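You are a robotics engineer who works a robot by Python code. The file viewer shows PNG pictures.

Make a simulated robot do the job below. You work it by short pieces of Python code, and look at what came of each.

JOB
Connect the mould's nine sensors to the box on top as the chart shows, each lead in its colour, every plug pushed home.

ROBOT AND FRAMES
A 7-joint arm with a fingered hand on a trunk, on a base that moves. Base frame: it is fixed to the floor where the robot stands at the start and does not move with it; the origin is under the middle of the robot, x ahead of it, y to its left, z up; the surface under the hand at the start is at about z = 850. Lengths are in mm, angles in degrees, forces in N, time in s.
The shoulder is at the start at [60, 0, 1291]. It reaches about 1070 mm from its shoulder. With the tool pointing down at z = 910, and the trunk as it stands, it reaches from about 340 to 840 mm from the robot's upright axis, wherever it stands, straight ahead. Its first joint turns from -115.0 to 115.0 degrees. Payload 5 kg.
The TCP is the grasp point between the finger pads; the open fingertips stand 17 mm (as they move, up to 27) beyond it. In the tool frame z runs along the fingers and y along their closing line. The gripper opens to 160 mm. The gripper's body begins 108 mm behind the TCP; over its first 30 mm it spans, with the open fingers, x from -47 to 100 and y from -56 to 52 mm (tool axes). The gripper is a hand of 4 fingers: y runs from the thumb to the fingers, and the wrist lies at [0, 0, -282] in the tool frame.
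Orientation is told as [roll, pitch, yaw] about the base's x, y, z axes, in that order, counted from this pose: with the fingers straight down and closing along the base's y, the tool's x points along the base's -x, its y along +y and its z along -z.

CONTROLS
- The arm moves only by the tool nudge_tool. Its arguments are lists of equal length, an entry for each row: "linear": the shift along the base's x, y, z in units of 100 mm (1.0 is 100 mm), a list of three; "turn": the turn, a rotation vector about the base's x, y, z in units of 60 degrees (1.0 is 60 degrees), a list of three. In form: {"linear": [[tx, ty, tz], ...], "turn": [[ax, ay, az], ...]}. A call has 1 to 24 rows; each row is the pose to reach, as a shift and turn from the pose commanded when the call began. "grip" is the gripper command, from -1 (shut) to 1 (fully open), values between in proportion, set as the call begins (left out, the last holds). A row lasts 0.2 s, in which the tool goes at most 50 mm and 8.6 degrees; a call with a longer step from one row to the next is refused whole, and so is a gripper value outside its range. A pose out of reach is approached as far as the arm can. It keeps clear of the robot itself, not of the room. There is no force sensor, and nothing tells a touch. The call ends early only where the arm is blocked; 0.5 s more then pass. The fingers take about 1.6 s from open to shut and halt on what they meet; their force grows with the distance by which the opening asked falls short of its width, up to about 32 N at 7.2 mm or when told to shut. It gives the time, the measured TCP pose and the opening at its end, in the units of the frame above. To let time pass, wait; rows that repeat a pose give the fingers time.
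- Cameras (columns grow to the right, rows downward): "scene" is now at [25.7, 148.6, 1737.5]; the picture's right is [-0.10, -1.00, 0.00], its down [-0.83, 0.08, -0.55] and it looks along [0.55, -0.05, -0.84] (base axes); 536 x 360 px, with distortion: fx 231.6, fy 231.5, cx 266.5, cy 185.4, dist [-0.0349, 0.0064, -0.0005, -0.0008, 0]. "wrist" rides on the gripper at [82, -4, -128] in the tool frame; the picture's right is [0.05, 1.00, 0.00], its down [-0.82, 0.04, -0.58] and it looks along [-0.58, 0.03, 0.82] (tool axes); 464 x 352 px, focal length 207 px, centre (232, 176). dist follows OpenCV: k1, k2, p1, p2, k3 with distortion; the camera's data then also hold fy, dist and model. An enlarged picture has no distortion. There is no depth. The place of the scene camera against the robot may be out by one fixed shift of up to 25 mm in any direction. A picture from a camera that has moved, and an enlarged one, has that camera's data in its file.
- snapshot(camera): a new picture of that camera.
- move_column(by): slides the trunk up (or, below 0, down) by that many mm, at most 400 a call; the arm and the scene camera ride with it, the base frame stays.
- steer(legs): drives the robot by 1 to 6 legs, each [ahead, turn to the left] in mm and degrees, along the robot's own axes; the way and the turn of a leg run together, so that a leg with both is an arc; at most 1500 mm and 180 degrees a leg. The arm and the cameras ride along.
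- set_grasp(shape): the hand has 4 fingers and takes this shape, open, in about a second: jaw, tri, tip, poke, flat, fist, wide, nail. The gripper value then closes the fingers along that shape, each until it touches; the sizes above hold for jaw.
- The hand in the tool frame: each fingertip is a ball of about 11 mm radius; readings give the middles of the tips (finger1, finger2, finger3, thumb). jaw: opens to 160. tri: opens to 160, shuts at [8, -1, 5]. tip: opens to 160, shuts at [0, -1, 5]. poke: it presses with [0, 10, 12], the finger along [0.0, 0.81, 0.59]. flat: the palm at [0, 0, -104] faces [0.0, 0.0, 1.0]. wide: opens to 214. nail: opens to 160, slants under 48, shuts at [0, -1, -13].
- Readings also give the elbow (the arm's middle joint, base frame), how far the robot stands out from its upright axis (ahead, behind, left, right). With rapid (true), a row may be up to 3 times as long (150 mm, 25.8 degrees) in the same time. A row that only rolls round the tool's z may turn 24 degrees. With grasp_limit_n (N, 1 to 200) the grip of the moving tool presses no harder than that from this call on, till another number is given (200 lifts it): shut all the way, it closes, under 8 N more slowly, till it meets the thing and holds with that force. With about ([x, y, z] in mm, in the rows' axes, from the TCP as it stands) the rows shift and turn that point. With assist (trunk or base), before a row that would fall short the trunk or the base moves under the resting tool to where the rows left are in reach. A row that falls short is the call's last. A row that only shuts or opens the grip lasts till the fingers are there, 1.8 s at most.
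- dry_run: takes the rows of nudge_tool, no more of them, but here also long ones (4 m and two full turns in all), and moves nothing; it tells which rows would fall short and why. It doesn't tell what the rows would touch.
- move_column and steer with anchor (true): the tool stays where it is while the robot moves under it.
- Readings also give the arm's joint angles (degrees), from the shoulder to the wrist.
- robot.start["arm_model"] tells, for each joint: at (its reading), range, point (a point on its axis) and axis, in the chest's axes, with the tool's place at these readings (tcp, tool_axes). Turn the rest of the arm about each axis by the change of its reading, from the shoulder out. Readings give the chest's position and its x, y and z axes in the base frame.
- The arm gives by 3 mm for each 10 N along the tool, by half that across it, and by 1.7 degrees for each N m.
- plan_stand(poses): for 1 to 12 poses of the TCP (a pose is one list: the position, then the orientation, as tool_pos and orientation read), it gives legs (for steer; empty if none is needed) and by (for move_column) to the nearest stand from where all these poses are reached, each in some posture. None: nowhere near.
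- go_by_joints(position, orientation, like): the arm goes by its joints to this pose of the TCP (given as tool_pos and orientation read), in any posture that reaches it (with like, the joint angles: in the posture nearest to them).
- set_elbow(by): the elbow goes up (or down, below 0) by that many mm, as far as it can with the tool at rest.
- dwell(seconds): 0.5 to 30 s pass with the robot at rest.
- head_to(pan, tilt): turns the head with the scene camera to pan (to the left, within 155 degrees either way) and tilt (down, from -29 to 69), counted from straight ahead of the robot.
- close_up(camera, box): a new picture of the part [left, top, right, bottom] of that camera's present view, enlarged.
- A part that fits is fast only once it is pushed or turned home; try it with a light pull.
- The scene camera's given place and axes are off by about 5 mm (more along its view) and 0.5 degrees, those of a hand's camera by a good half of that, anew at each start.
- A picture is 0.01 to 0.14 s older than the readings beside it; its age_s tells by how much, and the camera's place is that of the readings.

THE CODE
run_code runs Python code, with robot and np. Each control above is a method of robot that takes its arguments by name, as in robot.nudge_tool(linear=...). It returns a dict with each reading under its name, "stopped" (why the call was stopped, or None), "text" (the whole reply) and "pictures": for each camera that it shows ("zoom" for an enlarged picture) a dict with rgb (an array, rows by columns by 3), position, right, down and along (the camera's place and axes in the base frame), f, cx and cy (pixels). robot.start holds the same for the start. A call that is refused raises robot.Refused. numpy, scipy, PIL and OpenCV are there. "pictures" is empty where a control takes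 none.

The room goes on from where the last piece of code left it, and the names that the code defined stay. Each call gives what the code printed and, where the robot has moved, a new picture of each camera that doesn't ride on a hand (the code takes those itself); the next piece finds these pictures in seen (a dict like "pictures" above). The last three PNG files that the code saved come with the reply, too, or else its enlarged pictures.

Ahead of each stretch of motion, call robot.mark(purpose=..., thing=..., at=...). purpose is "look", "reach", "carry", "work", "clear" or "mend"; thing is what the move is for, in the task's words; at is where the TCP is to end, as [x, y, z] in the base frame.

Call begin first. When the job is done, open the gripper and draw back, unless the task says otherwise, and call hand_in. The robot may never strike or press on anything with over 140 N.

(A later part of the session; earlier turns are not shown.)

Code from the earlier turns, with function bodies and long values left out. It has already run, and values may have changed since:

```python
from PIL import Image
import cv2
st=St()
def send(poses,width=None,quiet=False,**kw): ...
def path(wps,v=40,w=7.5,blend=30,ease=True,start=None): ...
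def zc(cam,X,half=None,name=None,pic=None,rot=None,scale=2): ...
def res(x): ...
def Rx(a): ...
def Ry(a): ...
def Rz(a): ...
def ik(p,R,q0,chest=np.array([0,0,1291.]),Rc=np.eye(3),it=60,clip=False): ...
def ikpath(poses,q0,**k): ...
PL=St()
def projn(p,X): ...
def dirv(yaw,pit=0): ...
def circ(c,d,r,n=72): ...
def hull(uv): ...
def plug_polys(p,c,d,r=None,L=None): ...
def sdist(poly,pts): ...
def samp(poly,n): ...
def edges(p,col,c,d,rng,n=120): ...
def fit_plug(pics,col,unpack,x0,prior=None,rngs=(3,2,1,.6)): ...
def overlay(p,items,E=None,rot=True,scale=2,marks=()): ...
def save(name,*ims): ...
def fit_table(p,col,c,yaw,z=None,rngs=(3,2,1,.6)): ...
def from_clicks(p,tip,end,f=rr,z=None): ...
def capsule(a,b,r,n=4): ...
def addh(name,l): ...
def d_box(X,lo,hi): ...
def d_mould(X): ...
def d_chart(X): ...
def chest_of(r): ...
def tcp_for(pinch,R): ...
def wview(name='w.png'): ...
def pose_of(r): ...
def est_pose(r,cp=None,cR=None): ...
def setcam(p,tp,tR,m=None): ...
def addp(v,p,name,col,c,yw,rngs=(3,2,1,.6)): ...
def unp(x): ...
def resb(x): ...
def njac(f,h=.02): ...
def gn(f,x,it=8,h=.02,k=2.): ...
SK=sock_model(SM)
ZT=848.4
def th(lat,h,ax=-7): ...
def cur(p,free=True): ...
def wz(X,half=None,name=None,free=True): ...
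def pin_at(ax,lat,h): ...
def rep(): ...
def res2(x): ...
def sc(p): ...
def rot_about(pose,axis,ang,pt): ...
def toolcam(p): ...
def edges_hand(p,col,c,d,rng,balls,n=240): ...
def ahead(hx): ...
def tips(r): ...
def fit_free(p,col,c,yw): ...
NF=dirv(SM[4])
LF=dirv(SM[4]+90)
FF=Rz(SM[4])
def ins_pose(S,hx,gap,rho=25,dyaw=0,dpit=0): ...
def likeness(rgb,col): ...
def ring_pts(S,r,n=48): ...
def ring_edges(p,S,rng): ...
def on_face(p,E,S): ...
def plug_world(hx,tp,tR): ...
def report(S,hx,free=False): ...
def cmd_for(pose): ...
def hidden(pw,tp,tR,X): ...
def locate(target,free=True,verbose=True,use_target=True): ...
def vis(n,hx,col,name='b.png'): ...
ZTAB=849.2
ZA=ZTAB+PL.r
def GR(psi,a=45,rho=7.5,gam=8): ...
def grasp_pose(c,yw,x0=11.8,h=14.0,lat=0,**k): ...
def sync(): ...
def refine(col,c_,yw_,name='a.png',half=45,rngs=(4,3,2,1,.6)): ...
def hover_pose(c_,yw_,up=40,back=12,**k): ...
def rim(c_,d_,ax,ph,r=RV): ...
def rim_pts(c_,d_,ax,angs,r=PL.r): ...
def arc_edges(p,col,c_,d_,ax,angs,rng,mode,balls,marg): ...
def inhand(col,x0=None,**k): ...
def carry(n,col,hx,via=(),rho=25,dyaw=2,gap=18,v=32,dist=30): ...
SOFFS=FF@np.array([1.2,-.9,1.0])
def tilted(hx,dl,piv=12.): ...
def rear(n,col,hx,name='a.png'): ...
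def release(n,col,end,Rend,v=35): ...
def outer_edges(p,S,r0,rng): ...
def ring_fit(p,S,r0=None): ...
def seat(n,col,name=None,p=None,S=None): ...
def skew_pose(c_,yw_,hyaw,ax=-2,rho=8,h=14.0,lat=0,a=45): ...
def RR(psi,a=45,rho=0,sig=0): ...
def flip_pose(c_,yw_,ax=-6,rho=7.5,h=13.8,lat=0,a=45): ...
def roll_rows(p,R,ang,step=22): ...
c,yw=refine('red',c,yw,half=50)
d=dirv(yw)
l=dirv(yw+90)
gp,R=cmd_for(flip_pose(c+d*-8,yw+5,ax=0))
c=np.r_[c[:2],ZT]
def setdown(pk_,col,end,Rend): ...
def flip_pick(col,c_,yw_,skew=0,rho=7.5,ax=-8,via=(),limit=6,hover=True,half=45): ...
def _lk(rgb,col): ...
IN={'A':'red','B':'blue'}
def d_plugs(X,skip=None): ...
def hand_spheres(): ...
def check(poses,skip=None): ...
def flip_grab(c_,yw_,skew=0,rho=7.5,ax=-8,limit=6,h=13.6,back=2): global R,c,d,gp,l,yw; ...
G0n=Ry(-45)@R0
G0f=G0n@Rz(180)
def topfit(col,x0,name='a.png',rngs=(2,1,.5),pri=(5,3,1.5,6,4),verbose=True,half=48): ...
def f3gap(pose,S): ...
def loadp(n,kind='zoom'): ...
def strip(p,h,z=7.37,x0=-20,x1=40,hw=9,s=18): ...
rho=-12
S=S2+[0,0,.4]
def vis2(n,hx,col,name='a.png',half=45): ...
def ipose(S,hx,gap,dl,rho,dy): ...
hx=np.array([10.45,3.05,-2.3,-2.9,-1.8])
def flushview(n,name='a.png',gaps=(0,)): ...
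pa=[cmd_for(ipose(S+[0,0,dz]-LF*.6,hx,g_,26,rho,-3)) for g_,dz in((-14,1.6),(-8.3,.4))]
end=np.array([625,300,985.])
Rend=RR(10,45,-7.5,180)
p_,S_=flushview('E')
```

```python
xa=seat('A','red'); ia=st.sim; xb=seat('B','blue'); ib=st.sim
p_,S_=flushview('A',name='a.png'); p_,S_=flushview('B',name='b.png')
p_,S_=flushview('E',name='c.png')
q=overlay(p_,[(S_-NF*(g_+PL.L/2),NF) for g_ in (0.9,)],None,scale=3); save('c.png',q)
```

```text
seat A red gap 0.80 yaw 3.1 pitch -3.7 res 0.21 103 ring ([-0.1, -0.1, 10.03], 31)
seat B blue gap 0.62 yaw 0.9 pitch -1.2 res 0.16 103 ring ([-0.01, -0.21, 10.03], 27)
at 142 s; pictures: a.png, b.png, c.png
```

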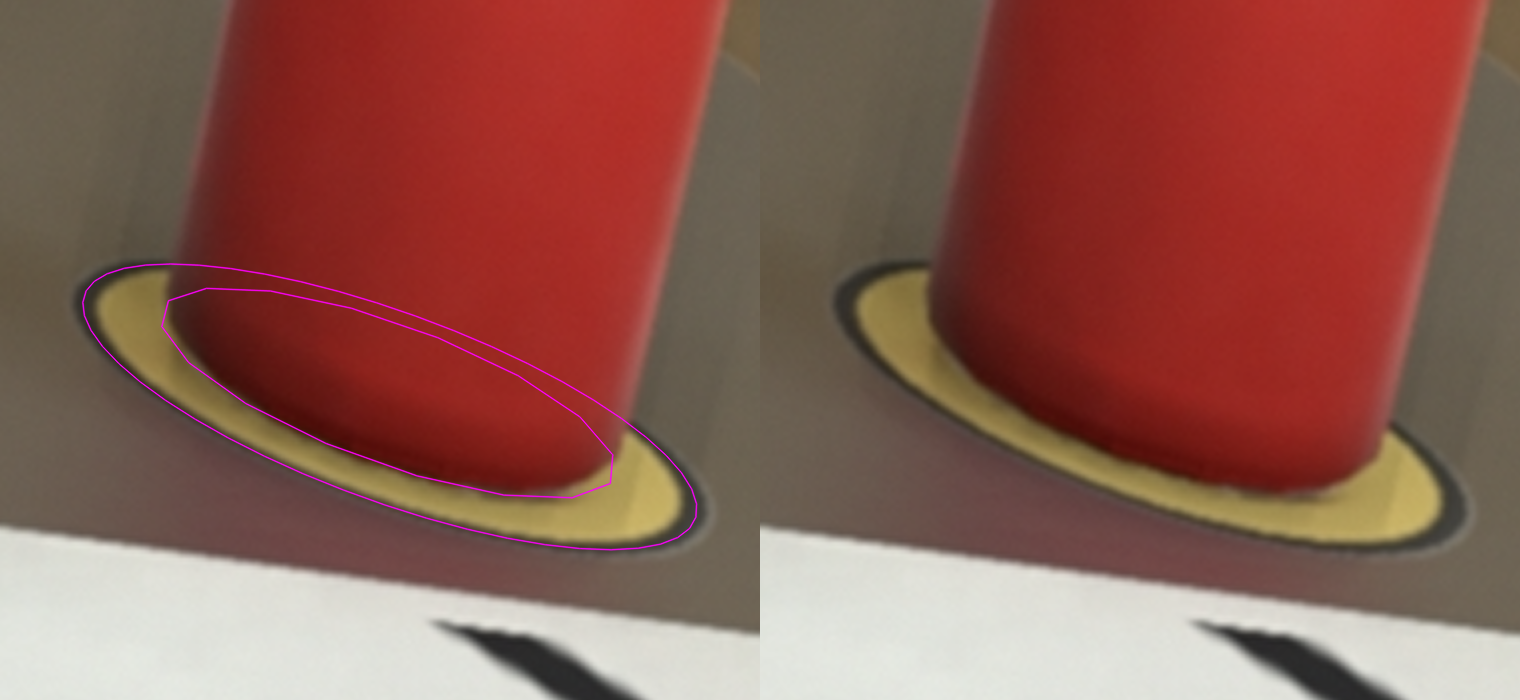

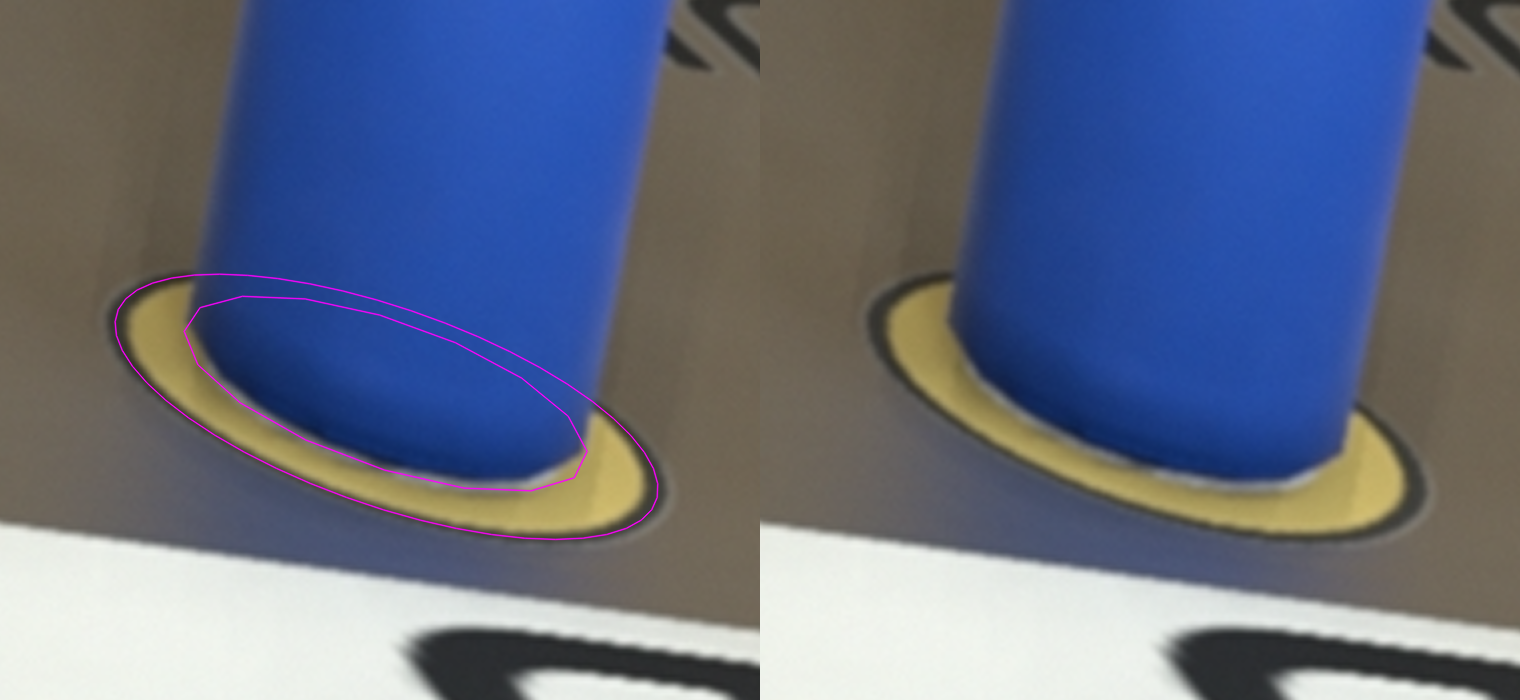

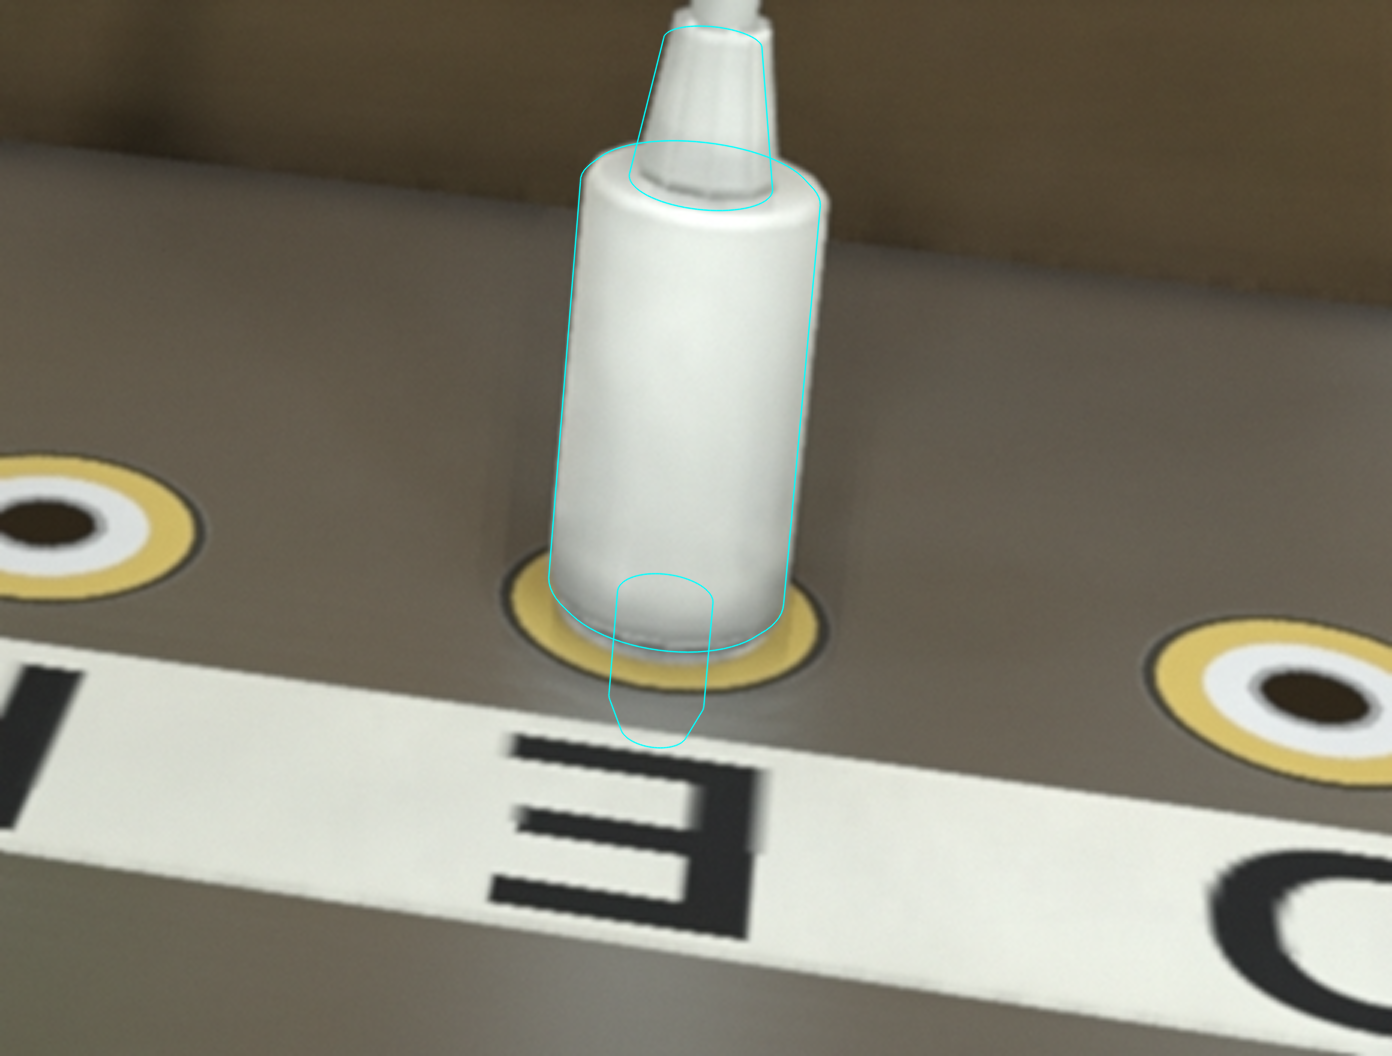

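```python
def tmap(name='a.png',x0=280,x1=900,y0=-200,y1=850,s=1.2,pics=None):
    """the table seen from above: x up, y to the left"""
    xs=np.arange(x1,x0,-1/s); ys=np.arange(y1,y0,-1/s); X=np.stack(np.broadcast_arrays(xs[:,None],ys[None,:],ZTAB+3),-1).reshape(-1,3)
    out=np.zeros((len(xs),len(ys),3),np.uint8)
    if pics is None:
        p0=robot.snapshot(camera='scene')['pictures']['scene']; pics=[]
        for yc in np.arange(y1-170,y0,-330):
            for xc in np.arange(x0+130,x1+100,290): pics.append(sc(zc('scene',np.array([xc,yc,ZTAB]),half=62,pic=p0)))
    best=np.full(out.shape[:2],-1e9)
    for p in pics:
        uv=(projn(p,X)-.5).reshape(len(xs),len(ys),2).astype(np.float32); H,W=p['rgb'].shape[:2]
        m=np.minimum(np.minimum(uv[...,0],W-1-uv[...,0]),np.minimum(uv[...,1],H-1-uv[...,1])); ok=(m>0)&(m>best)&(((X-p['position'])@p['along'])>0).reshape(m.shape)
        im=cv2.remap(p['rgb'],uv[...,0],uv[...,1],cv2.INTER_CUBIC); out[ok]=im[ok]; best[ok]=m[ok]
    for x in range(int(np.ceil(x0/100))*100,x1,100):
        for y in range(int(np.ceil(y0/100))*100,y1,100):
            u,v=int((y1-y)*s),int((x1-x)*s); cv2.drawMarker(out,(u,v),(0,255,255),cv2.MARKER_CROSS,6,1)
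        cv2.putText(out,str(x),(2,int((x1-x)*s)+4),0,.45,(255,255,0),1)
    for y in range(int(np.ceil(y0/100))*100,y1,100): cv2.putText(out,str(y),(int((y1-y)*s)-14,out.shape[0]-4),0,.45,(255,255,0),1)
    Image.fromarray(out).save(name)
tmap()
```

```text
at 142 s; pictures: a.png
```

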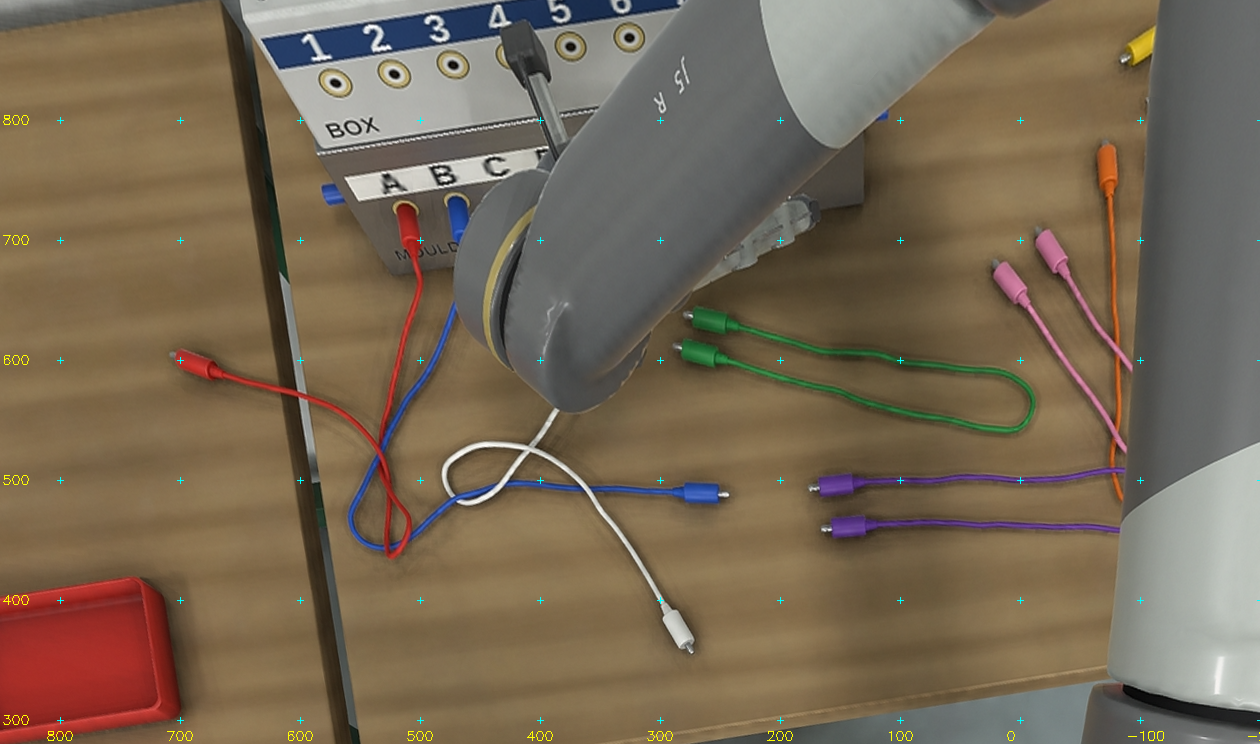

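```python
g1,yg1=refine('green',np.array([631.5,258.5,ZA]),77,name='a.png',half=50)
g2,yg2=refine('green',np.array([605,267.5,ZA]),75,name=None,half=50)
def par_path(keys,v=40,w=8,blend=35,n=6):
    """keys: (p,(psi,a,rho,sig)), the first is the start"""
    wps=[]
    for (pa_,aa),(pb_,ab) in zip(keys[:-1],keys[1:]):
        for s in np.arange(1,n+1)/n: wps.append((np.array(pa_)*(1-s)+np.array(pb_)*s,RR(*(np.array(aa)*(1-s)+np.array(ab)*s))))
    return path(wps,v=v,w=w,blend=blend)
G0=G0n
for rho_ in(7.5,10,12):
    g=grasp_pose(g1,yg1,x0=12,gam=0,rho=rho_); print(rho_,[ (g[0]+g[1]@t).round(0).tolist() for t in st.last['fingertips']], [ (g[0]+g[1]@t).round(0).tolist() for t in ([30,96,4],)])
hp_=hover_pose(g1,yg1,up=42,back=12,x0=12,gam=0,rho=10)
pa=par_path([(st.p,(10,45,-7.5,180)),((560,250,1015),(25,45,0,130)),((570,200,990),(55,45,5,50)),(hp_[0]+[-8,-8,25],(72,45,10,8)),(hp_[0],(yg1,45,10,0))])
b=check(pa); print(len(pa)); b=check(pa[:-1]+[hp_,g])
```

```text
green at [630.  257.8 856.6] 77.0 moved [-1.   1.3  0. ] res 0.17 95 | free [0.1 0.1 0.5] 77.1 0.19
green at [603.  266.8 856.6] 74.8 moved [-1.2  1.7  0. ] res 0.41 95 | free [0.4 0.3 3. ] 74.8 0.29
7.5 [[496.0, 246.0, 862.0], [600.0, 243.0, 869.0], [512.0, 285.0, 903.0], [647.0, 231.0, 864.0]] [[523.0, 251.0, 846.0]]
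10 [[496.0, 246.0, 869.0], [600.0, 243.0, 872.0], [515.0, 284.0, 910.0], [647.0, 231.0, 864.0]] [[523.0, 251.0, 852.0]]
12 [[497.0, 246.0, 874.0], [601.0, 243.0, 873.0], [516.0, 284.0, 915.0], [647.0, 231.0, 864.0]] [[523.0, 251.0, 856.0]]
clearance {'table': (45.2, 'th', 29), 'mould': (20.6, 'th', 29), 'chart': (131.0, 'arm', 29), 'plugs': (82.4, 'th', 0)} rows 30 | every row is in reach
30
clearance {'table': (2.3, 'th', 30), 'mould': (15.4, 'th', 30), 'chart': (126.2, 'arm', 30), 'plugs': (82.4, 'th', 0)} rows 31 | every row is in reach
at 142 s; pictures: scene, a.png
```

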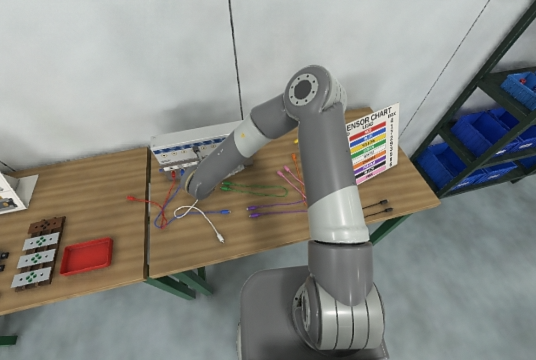

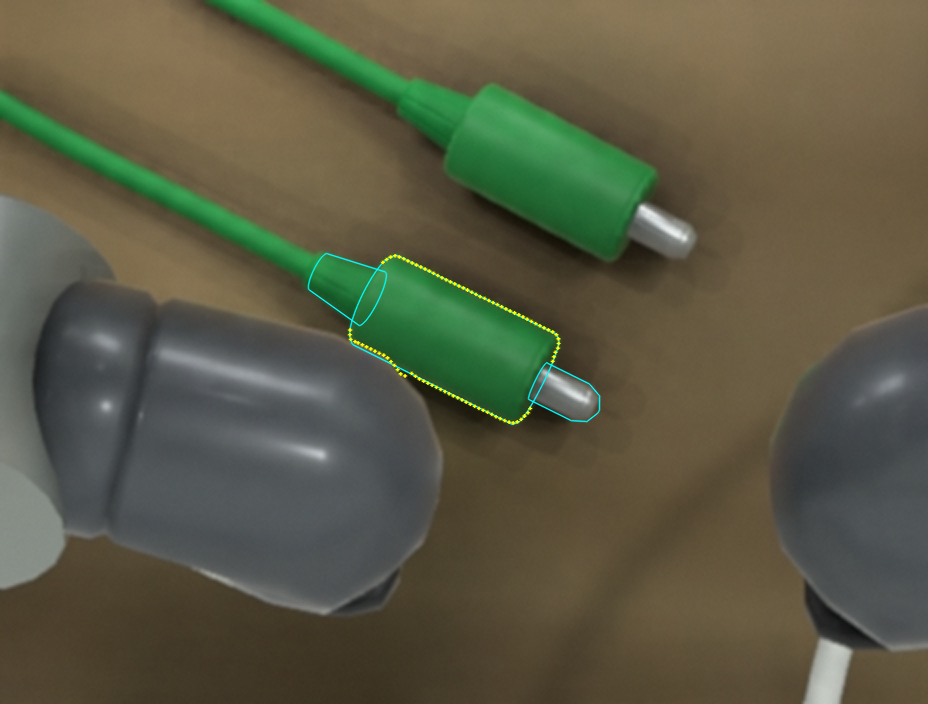

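```python
hp_=hover_pose(g1,yg1,up=42,back=12,x0=12,gam=0,rho=11)
pa=par_path([(st.p,(10,45,-7.5,180)),((560,250,1015),(25,45,0,130)),((570,200,990),(55,45,5,50)),(hp_[0]+[-8,-8,25],(72,45,11,8)),(hp_[0],(yg1,45,11,0))],w=12)
print(len(pa)); b=check(pa); assert b['ok'] and b['mould'][0]>10
robot.mark(purpose='reach',thing='green plug',at=list(map(float,grasp_pose(g1,yg1,x0=12,gam=0,rho=11)[0])))
send(pa,rapid=True)
g1,yg1=refine('green',g1,yg1); wview()
```

```text
20
clearance {'table': (44.8, 'th', 19), 'mould': (20.2, 'th', 19), 'chart': (128.9, 'arm', 19), 'plugs': (83.6, 'th', 0)} rows 20 | every row is in reach
t 146.0 pos [620.5, 235.5, 901.6] ori [15.6, -44.0, 66.3] w 24.5 stopped None
  cmd [620.7 235.3 901.1] [ 15.4 -44.   66.2] tips [[29.7, 121.7, -13.1], [0.3, 23.3, -13.0], [-30.6, 122.1, -11.9], [0.0, -25.2, -14.1]] q [43.7, 96.3, 69.4, 94.2, -66.9, 43.9, -148.0] elb [363.2, -235.5, 1235.7] chest [0.5, -0.7, 1292.8]
green at [630.3 258.4 856.6] 77.4 moved [ 0.7 -0.1  0. ] res 0.26 101 | free [ 0.5  0.  -0.2] 77.3 0.22
at 146 s; pictures: scene, a.png, w.png
```

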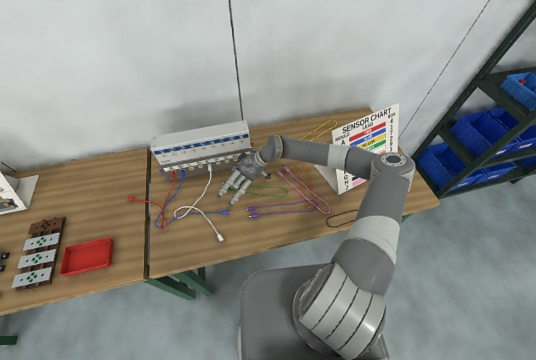

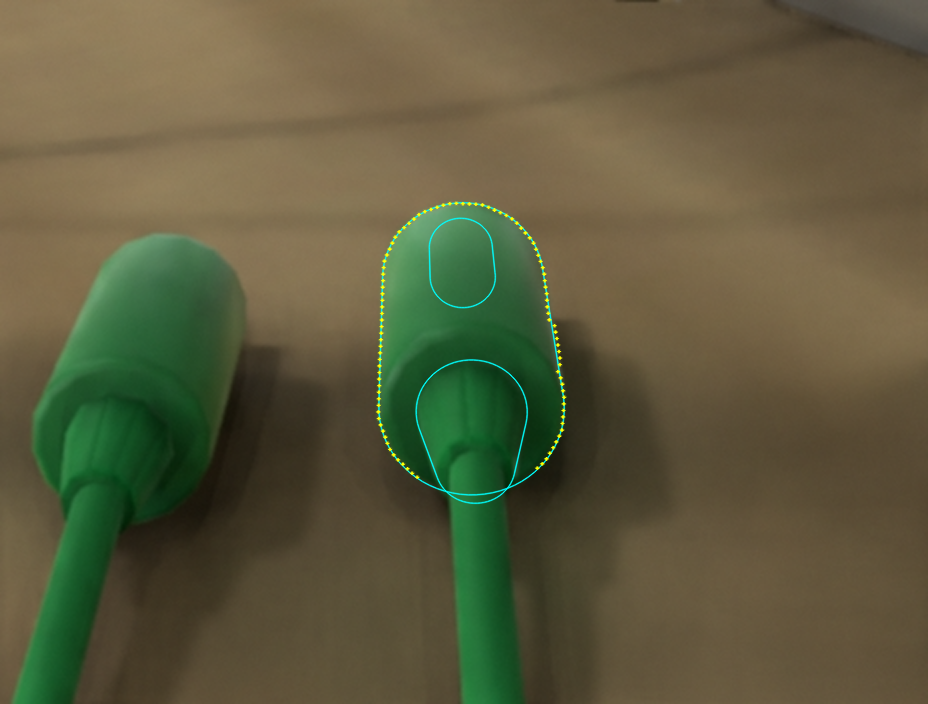

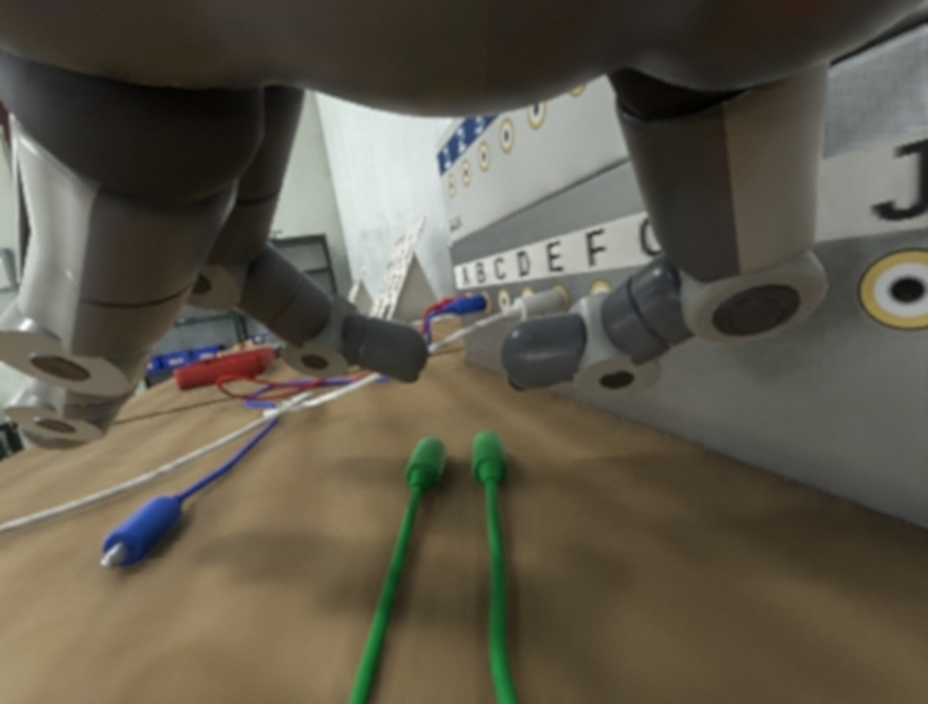

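```python
def norm_grab(c_,yw_,x0=12,rho=7.5,h=13.4,limit=7,back=2,skew=0,lat=0):
    global gp,R,d,l,c,yw
    sync(); yw=yw_; d=dirv(yw); l=dirv(yw+90)
    gp,R=cmd_for(grasp_pose(c_,yw+skew,x0=x0,h=h,lat=lat,gam=0,rho=rho)); c=np.r_[c_[:2],ZT]
    pa=path([(gp-d*back+[0,0,13],R)],v=18,w=6,ease=False)+[(gp-d*back*.6+[0,0,4],R),(gp+[0,0,.6],R),(gp,R)]; b=check(pa); assert b['plugs'][0]>2 and b['mould'][0]>3 and b['chart'][0]>2
    send(pa,quiet=True); rep()
    return wz(st.p+d*3,half=60,free=False,name='a.png')
def shut(limit=7):
    send([(gp,R),(gp+[0,0,-.5],R),(gp+[0,0,-.8],R)],width=0,grasp_limit_n=limit,quiet=True); rep(); print('w',st.last['width'])
    return wz(st.p+d*3,half=50,free=False,name='b.png')
norm_grab(g1,yg1,x0=12,rho=11,h=13.2)
th_h=(est_pose(st.last)[0]+est_pose(st.last)[1]@st.last['fingertips'][3])[2]-ZT
if th_h<16.2: shut()
```

```text
clearance {'table': (1.7, 'th', 4), 'mould': (15.2, 'th', 4), 'chart': (127.9, 'arm', 2), 'plugs': (85.0, 'th', 1)} rows 5 | every row is in reach
off [-0.2 -0.9  1. ] rot [0.05, -0.17, -0.04]
tips [[-42.0, 125.0, 22.0], [-21.5, 24.4, 23.7], [1.3, 117.3, 63.2], [-22.2, -23.4, 15.5]]
off [-0.2 -0.6  1.9] rot [0.41, -0.17, -0.1]
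tips [[-33.2, 109.2, 10.7], [-19.9, 14.2, 20.2], [10.6, 100.7, 51.1], [-21.9, -15.3, 15.8]]
w 4.8
at 149 s; pictures: scene, a.png, b.png
```

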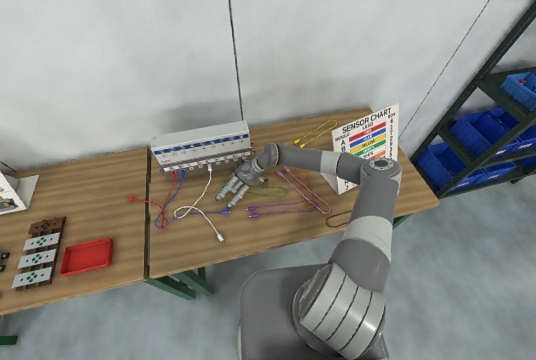

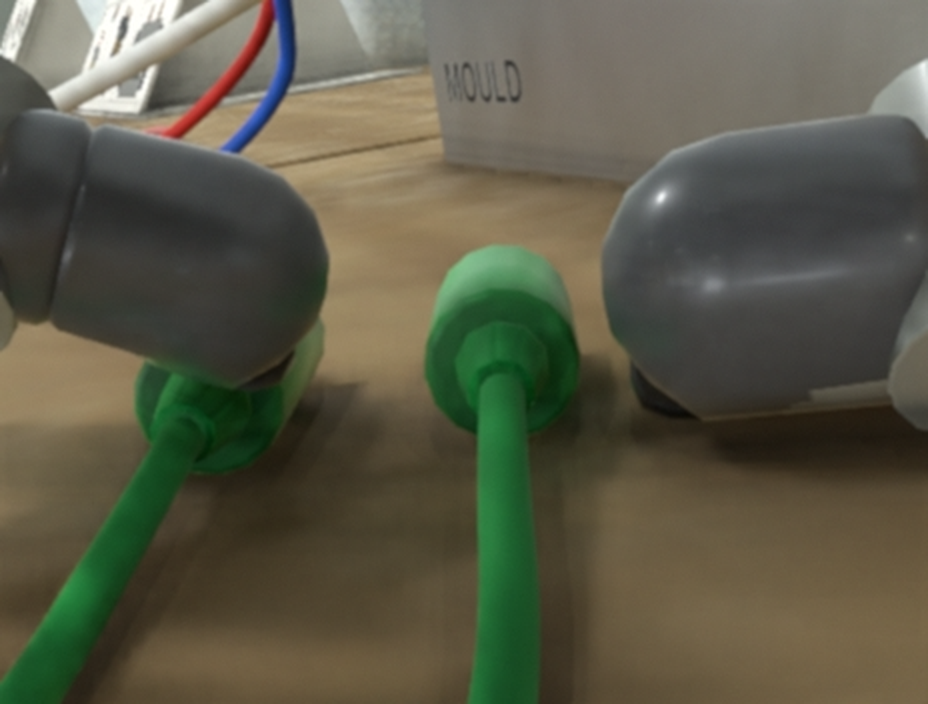

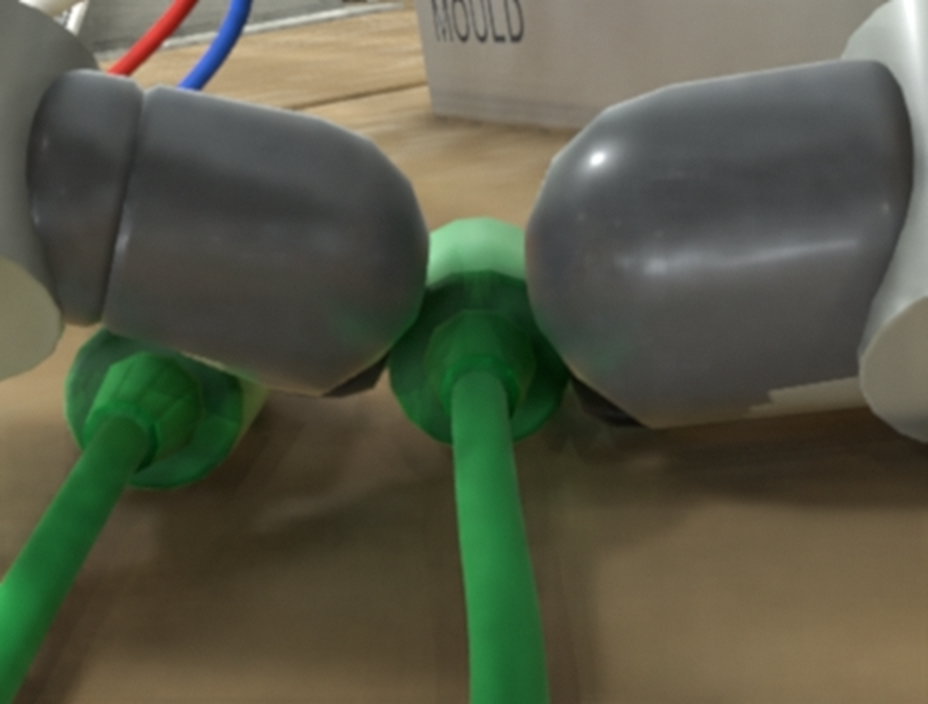

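```python
def expect(c_,yw_):
    tp,tR=est_pose(st.last); Rw=tR@G0.T; dd=Rw.T@dirv(yw_); return np.r_[Rw.T@(np.r_[c_[:2],ZA]-tp),np.degrees(np.arctan2(dd[1],dd[0])),np.degrees(np.arcsin(dd[2]))]
hx=expect(g1,yg1); print(hx)
robot.mark(purpose='carry',thing='green plug to socket D',at=list(map(float,SK['D']-NF*35)))
send([(gp+[0,0,6],R),(gp+[0,0,14],R),(gp+[-3,0,25],R)],quiet=True); print(st.last['width'])
hx=inhand('green',hx)
```

```text
[12.2 -3.9 -1.8  0.2 -0.2]
4.8
in hand [14.37, -2.98, -2.11, 1.54, -0.03] sd [0.4, 0.05, 0.09, 0.24, 0.13] res 0.1 43 16 27
at 151 s; pictures: scene, a.png
```

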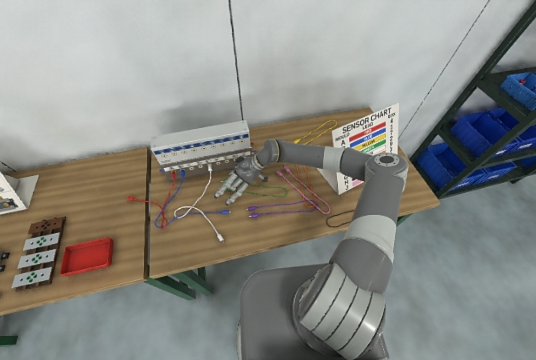

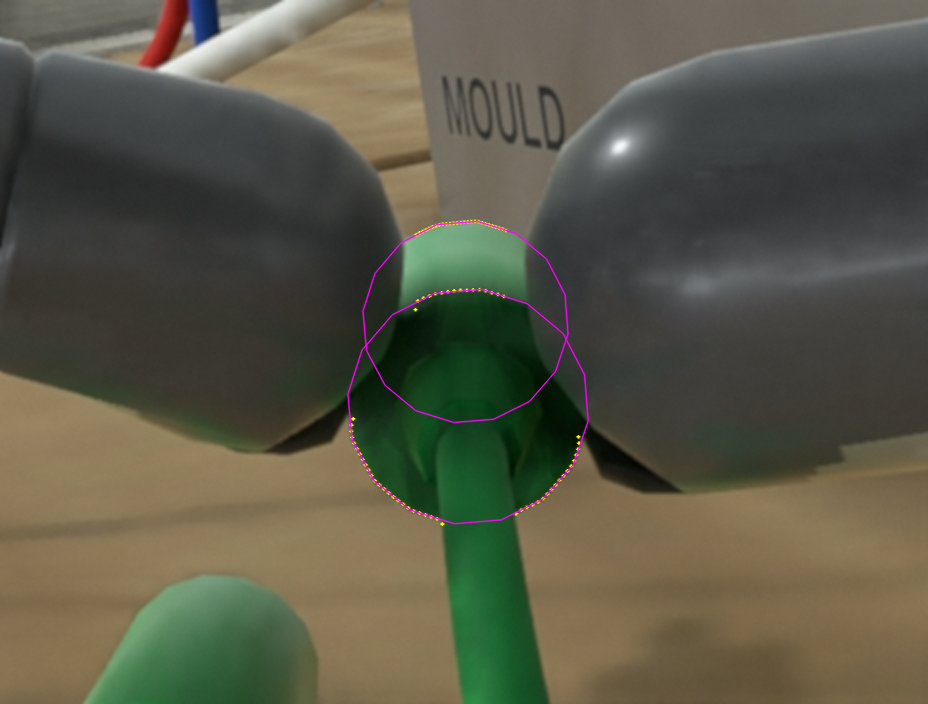

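```python
def scan(n,hx,rhos,seq,ft=None):
    keep=st.last; st.last=dict(keep)
    if ft is not None: st.last['fingertips']=ft
    HS_,HN_=hand_spheres(); st.last=keep; sg=-1 if G0 is G0f else 1
    for rho_ in rhos:
        out=[]
        for g_,dl,dy in seq:
            p,Rr=ipose(SK[n]+SOFFS,hx,g_,dl,rho_*sg,dy*sg); X=p+HS_[:,:3]@Rr.T; dd=d_plugs(X,n)-HS_[:,3]; j=dd.argmin(); dm=d_mould(X)-HS_[:,3]
            out.append('%.1f%s/%.1f'%(dd[j],HN_[j],dm.min()))
        print(rho_,out)
FTS=[[30.,96,4.5],[0,11.9,-10.9],[-30,96,4.5],[0,-17.6,-12]]
scan('D',hx,(-8,-4,0,4,8),[(0,0,5),(-4,2,5),(-5.2,12,3.3),(-6,20,2.5),(-10,20,2.5),(-10,14,3),(-10,10,4)],FTS)
```

```text
-8 ['2.3f3/7.7', '2.6f3/4.4', '4.4th/4.3', '3.4th/5.9', '1.1th/1.9', '2.0th/-0.1', '2.4th/-0.1']
-4 ['4.8f3/7.7', '3.0th/4.4', '2.4th/4.3', '1.7th/5.9', '-1.0th/1.9', '-0.3th/-0.1', '-0.1th/-0.1']
0 ['3.4th/7.7', '0.8th/4.4', '0.6th/4.3', '0.3th/5.9', '-2.8th/1.9', '-2.5th/-0.1', '-2.5th/-0.1']
4 ['1.6th/7.7', '-1.3th/4.4', '-1.0th/4.3', '-0.7th/5.9', '-4.2th/1.9', '-4.4th/-0.1', '-4.7th/-0.1']
8 ['0.1th/7.7', '-3.1th/4.4', '-2.1th/4.3', '-1.4th/5.9', '-5.2th/1.9', '-5.9th/-0.1', '-6.7th/-0.1']
at 151 s; pictures: none, as the robot has not moved
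```

```python
rho=-6
p1,R1=ins_pose(SK['D']+SOFFS,hx,18,rho=rho,dyaw=2)
pa=path([((590,265,935),RR(68,45,8,0)),((545,330,955),RR(40,45,2,0)),(p1-NF*55+[0,0,32],RR(14,45,-4,0)),(p1-NF*14+[0,0,14],R1),(p1,R1)],v=32,w=7,blend=30)
b=check(pa); assert b['ok'] and b['plugs'][0]>2
r=send(pa,width=0,grasp_limit_n=200); hx=inhand('green',hx); S=locate('D'); report(S,hx,True); sync(); print('ahead',ahead(hx)); wview()
```

```text
clearance {'table': (22.4, 'f1', 12), 'mould': (22.1, 'f3', 12), 'chart': (138.7, 'arm', 0), 'plugs': (2.5, 'f3', 12)} rows 13 | every row is in reach
t 154.3 pos [641.3, 360.6, 916.6] ori [-8.4, -44.9, 15.2] w 0.0 stopped None
  cmd [641.7 360.3 916. ] [ -8.5 -44.9  15.2] tips [[29.8, 94.5, 5.0], [0.2, 3.6, -14.8], [-30.0, 94.6, 4.9], [-0.4, -13.3, -13.0]] q [-47.9, 57.1, -6.5, 103.2, 65.8, -32.8, -109.0] elb [295.7, 253.5, 1469.4] chest [0.4, -0.4, 1292.5]
in hand [14.37, -2.98, -2.11, 1.54, -0.03] sd [3.0, 2.0, 3.0, 5.0, 10.0] res 0.0 0 0 0
socket D shift [0.5, -1.09, 0.69, 0.04, -0.04, 0.27] sd [0.15, 0.06, 0.07] {'2': (14, [-1.3, 0.7]), '3': (12, [-1.3, 0.6]), '4': (28, [-1.2, 0.6]), '5': (41, [-1.0, 0.5]), 'F': (40, [-0.8, 0.8]), 'G': (48, [-0.5, 0.8]), 'H': (48, [-0.2, 0.8]), '8': (48, [-0.2, 0.2]), 'J': (48, [0.4, 0.8])}
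tip-socket (in,left,up) [-17.2   0.3   1. ] yaw 2.0 pitch 0.0 give [0.1 0.1 0.6] [0.04, -0.02, 0.0] w 0.0
ahead [-32.1, -27.6, 10.1, -25.1]
at 154 s; pictures: scene, a.png, w.png
```

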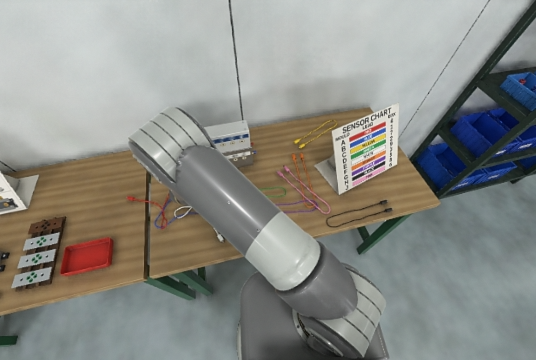

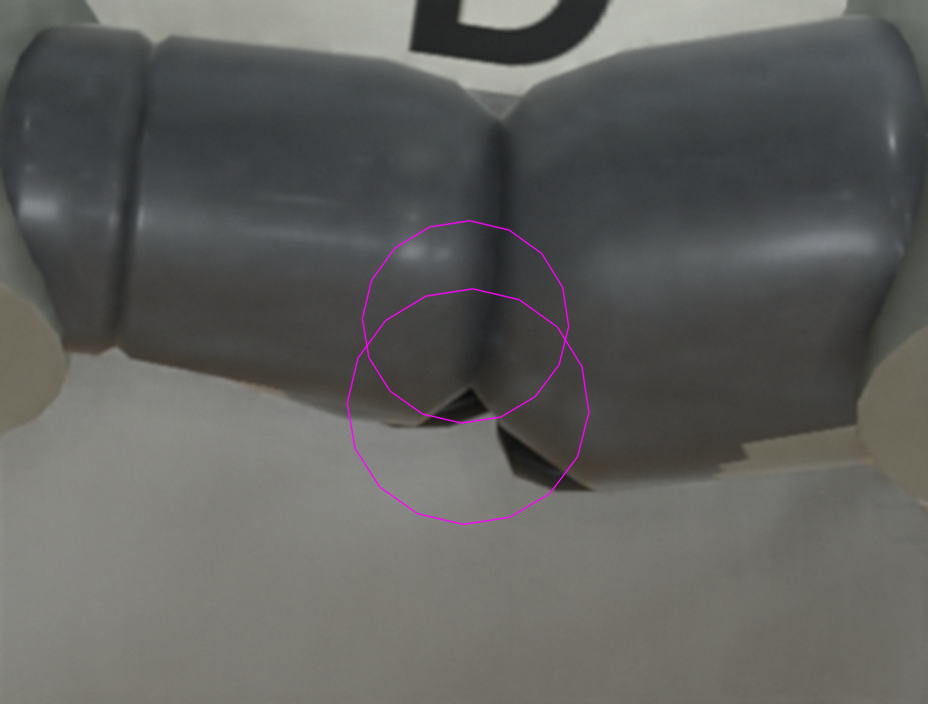

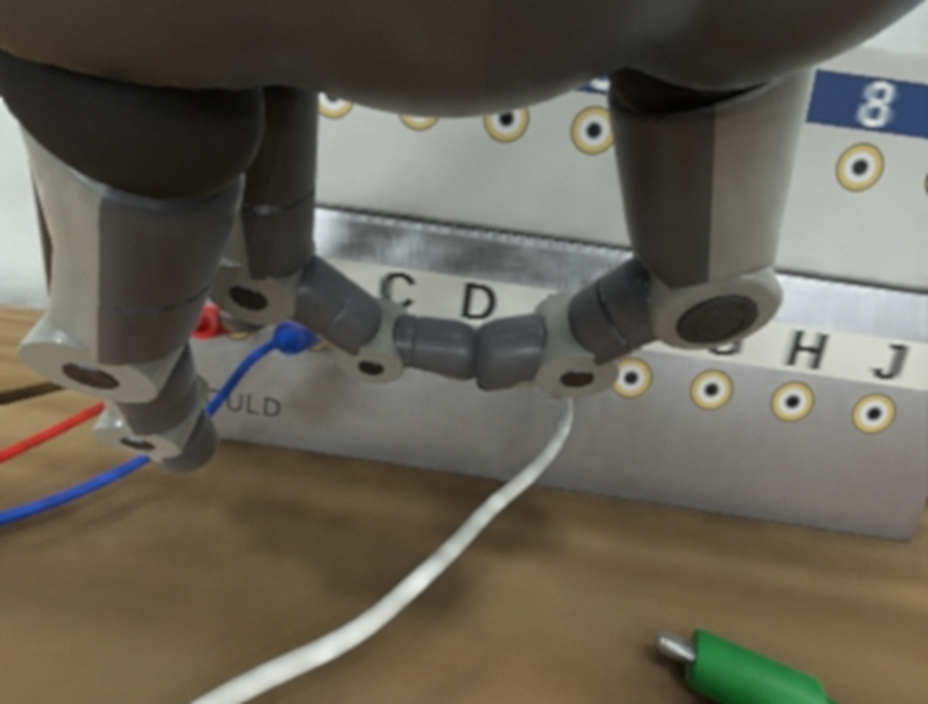

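```python
tmap(x0=300,x1=800,y0=-150,y1=550,s=1.6)
pw=cur(wview(None)); z=cur(robot.close_up(camera='wrist',box=[0,0,160,121])['pictures']['zoom']); save('b.png',overlay(z,[]))
```

```text
at 154 s; pictures: a.png, b.png
```

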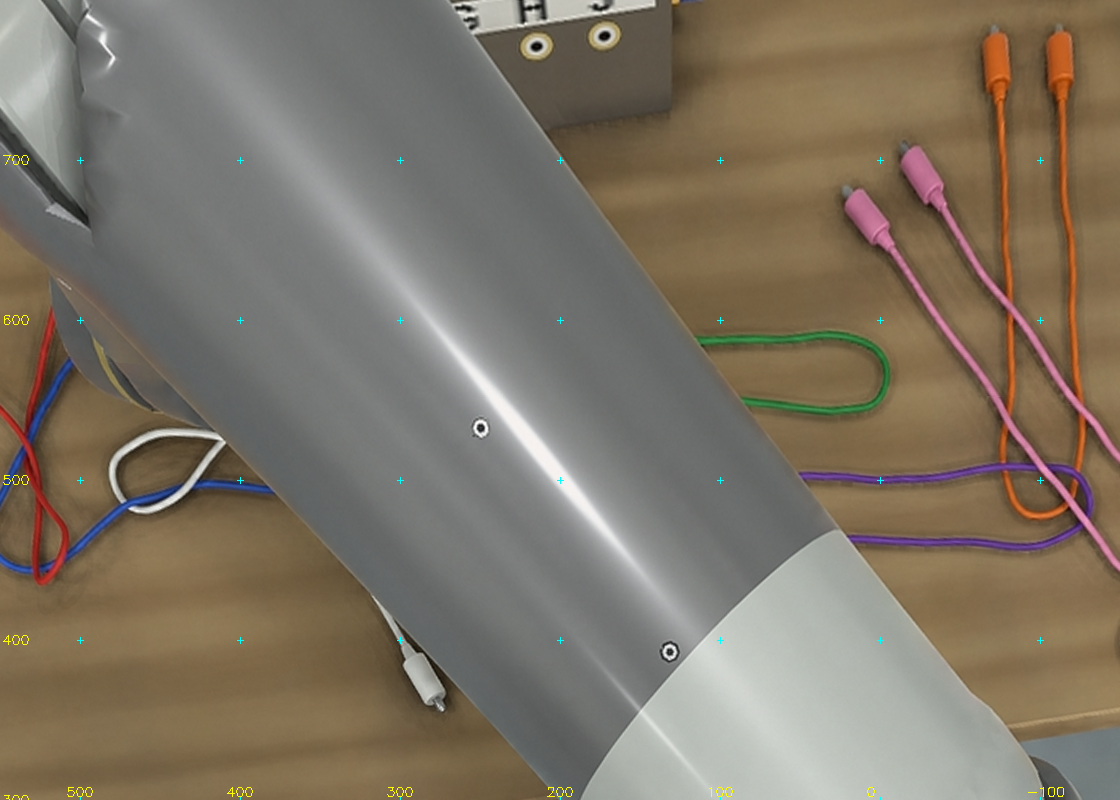

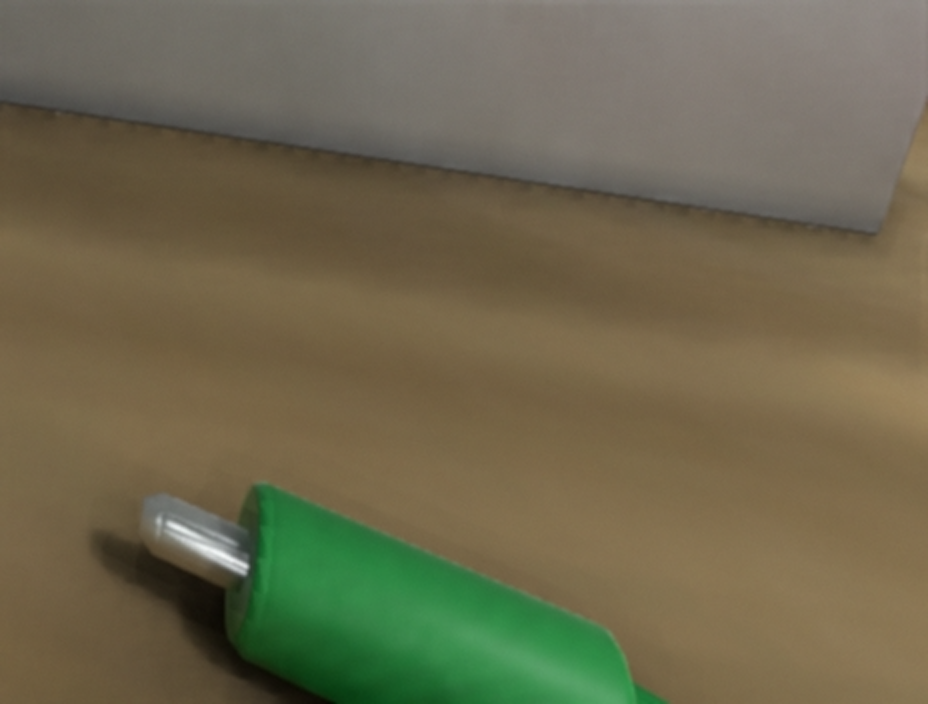

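```python
c0,y0=from_clicks(z,(245,570),(625,705)); print(c0,y0)
q=fit_table(z,'green',c0,y0,rngs=(4,3,2,1,.6)); print(q[0],q[1],q[3],q[4]); save('b.png',overlay(z,[(q[0],dirv(q[1])),(g2,dirv(yg2))],q[2][0])); print(projn(pw,g2))
```

```text
[605.6 263.7 856.6] 83.48594152820107
[604.5 265.3 856.6] 74.79667089044682 0.10122562474394031 60
[[90.4  9.3]]
at 154 s; pictures: b.png
```

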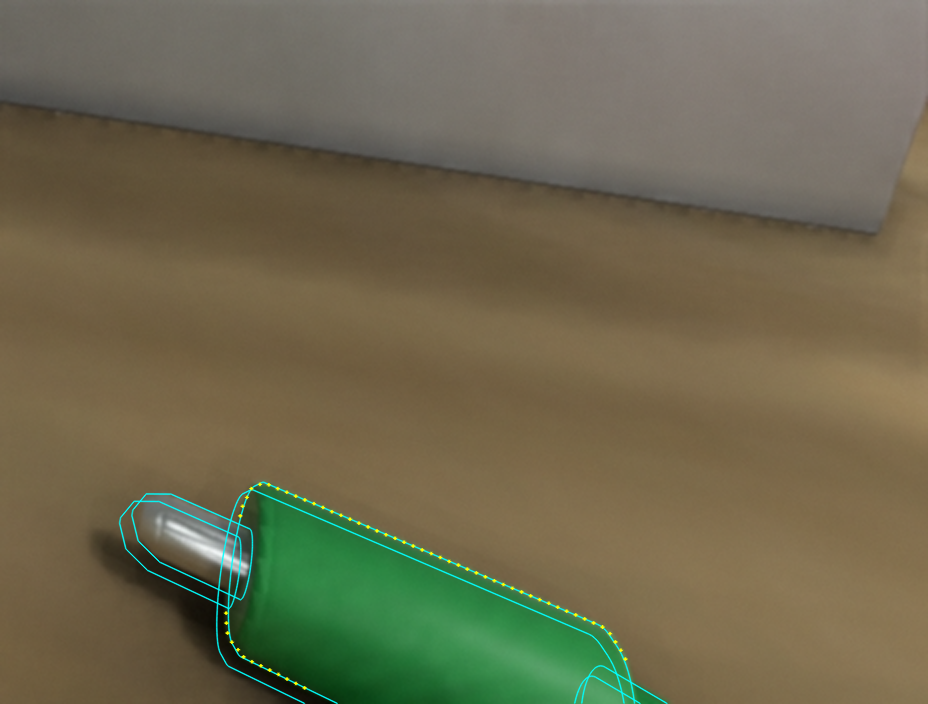

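```python
robot.mark(purpose='mend',thing='green plug that slipped out',at=[590,225,935])
pa=path([(st.p-NF*25+[0,0,30],st.R),((580,290,960),RR(45,45,3,0)),((590,225,935),RR(76,45,8,0))],v=38,w=7.5,blend=30)
b=check(pa); assert b['ok'] and b['plugs'][0]>0
send(pa,width=24,grasp_limit_n=7); pw=cur(wview()); tmap(x0=400,x1=750,y0=-50,y1=450,s=2)
```

```text
clearance {'table': (29.0, 'f1', 0), 'mould': (25.8, 'f3', 0), 'chart': (168.2, 'wrist', 11), 'plugs': (8.9, 'f3', 0)} rows 12 | every row is in reach
t 157.5 pos [588.5, 225.9, 935.2] ori [11.7, -44.5, 68.0] w 24.0 stopped None
  cmd [590. 225. 935.] [ 11.2 -44.4  68.1] tips [[30.7, 125.3, -15.5], [-0.5, 22.0, -12.2], [-30.3, 123.1, -12.4], [-0.4, -25.2, -13.2]] q [16.6, 57.3, 23.3, 105.6, -112.2, -36.2, -31.2] elb [396.5, -85.6, 1468.8] chest [-1.0, 0.5, 1291.2]
at 157 s; pictures: scene, w.png, a.png
```

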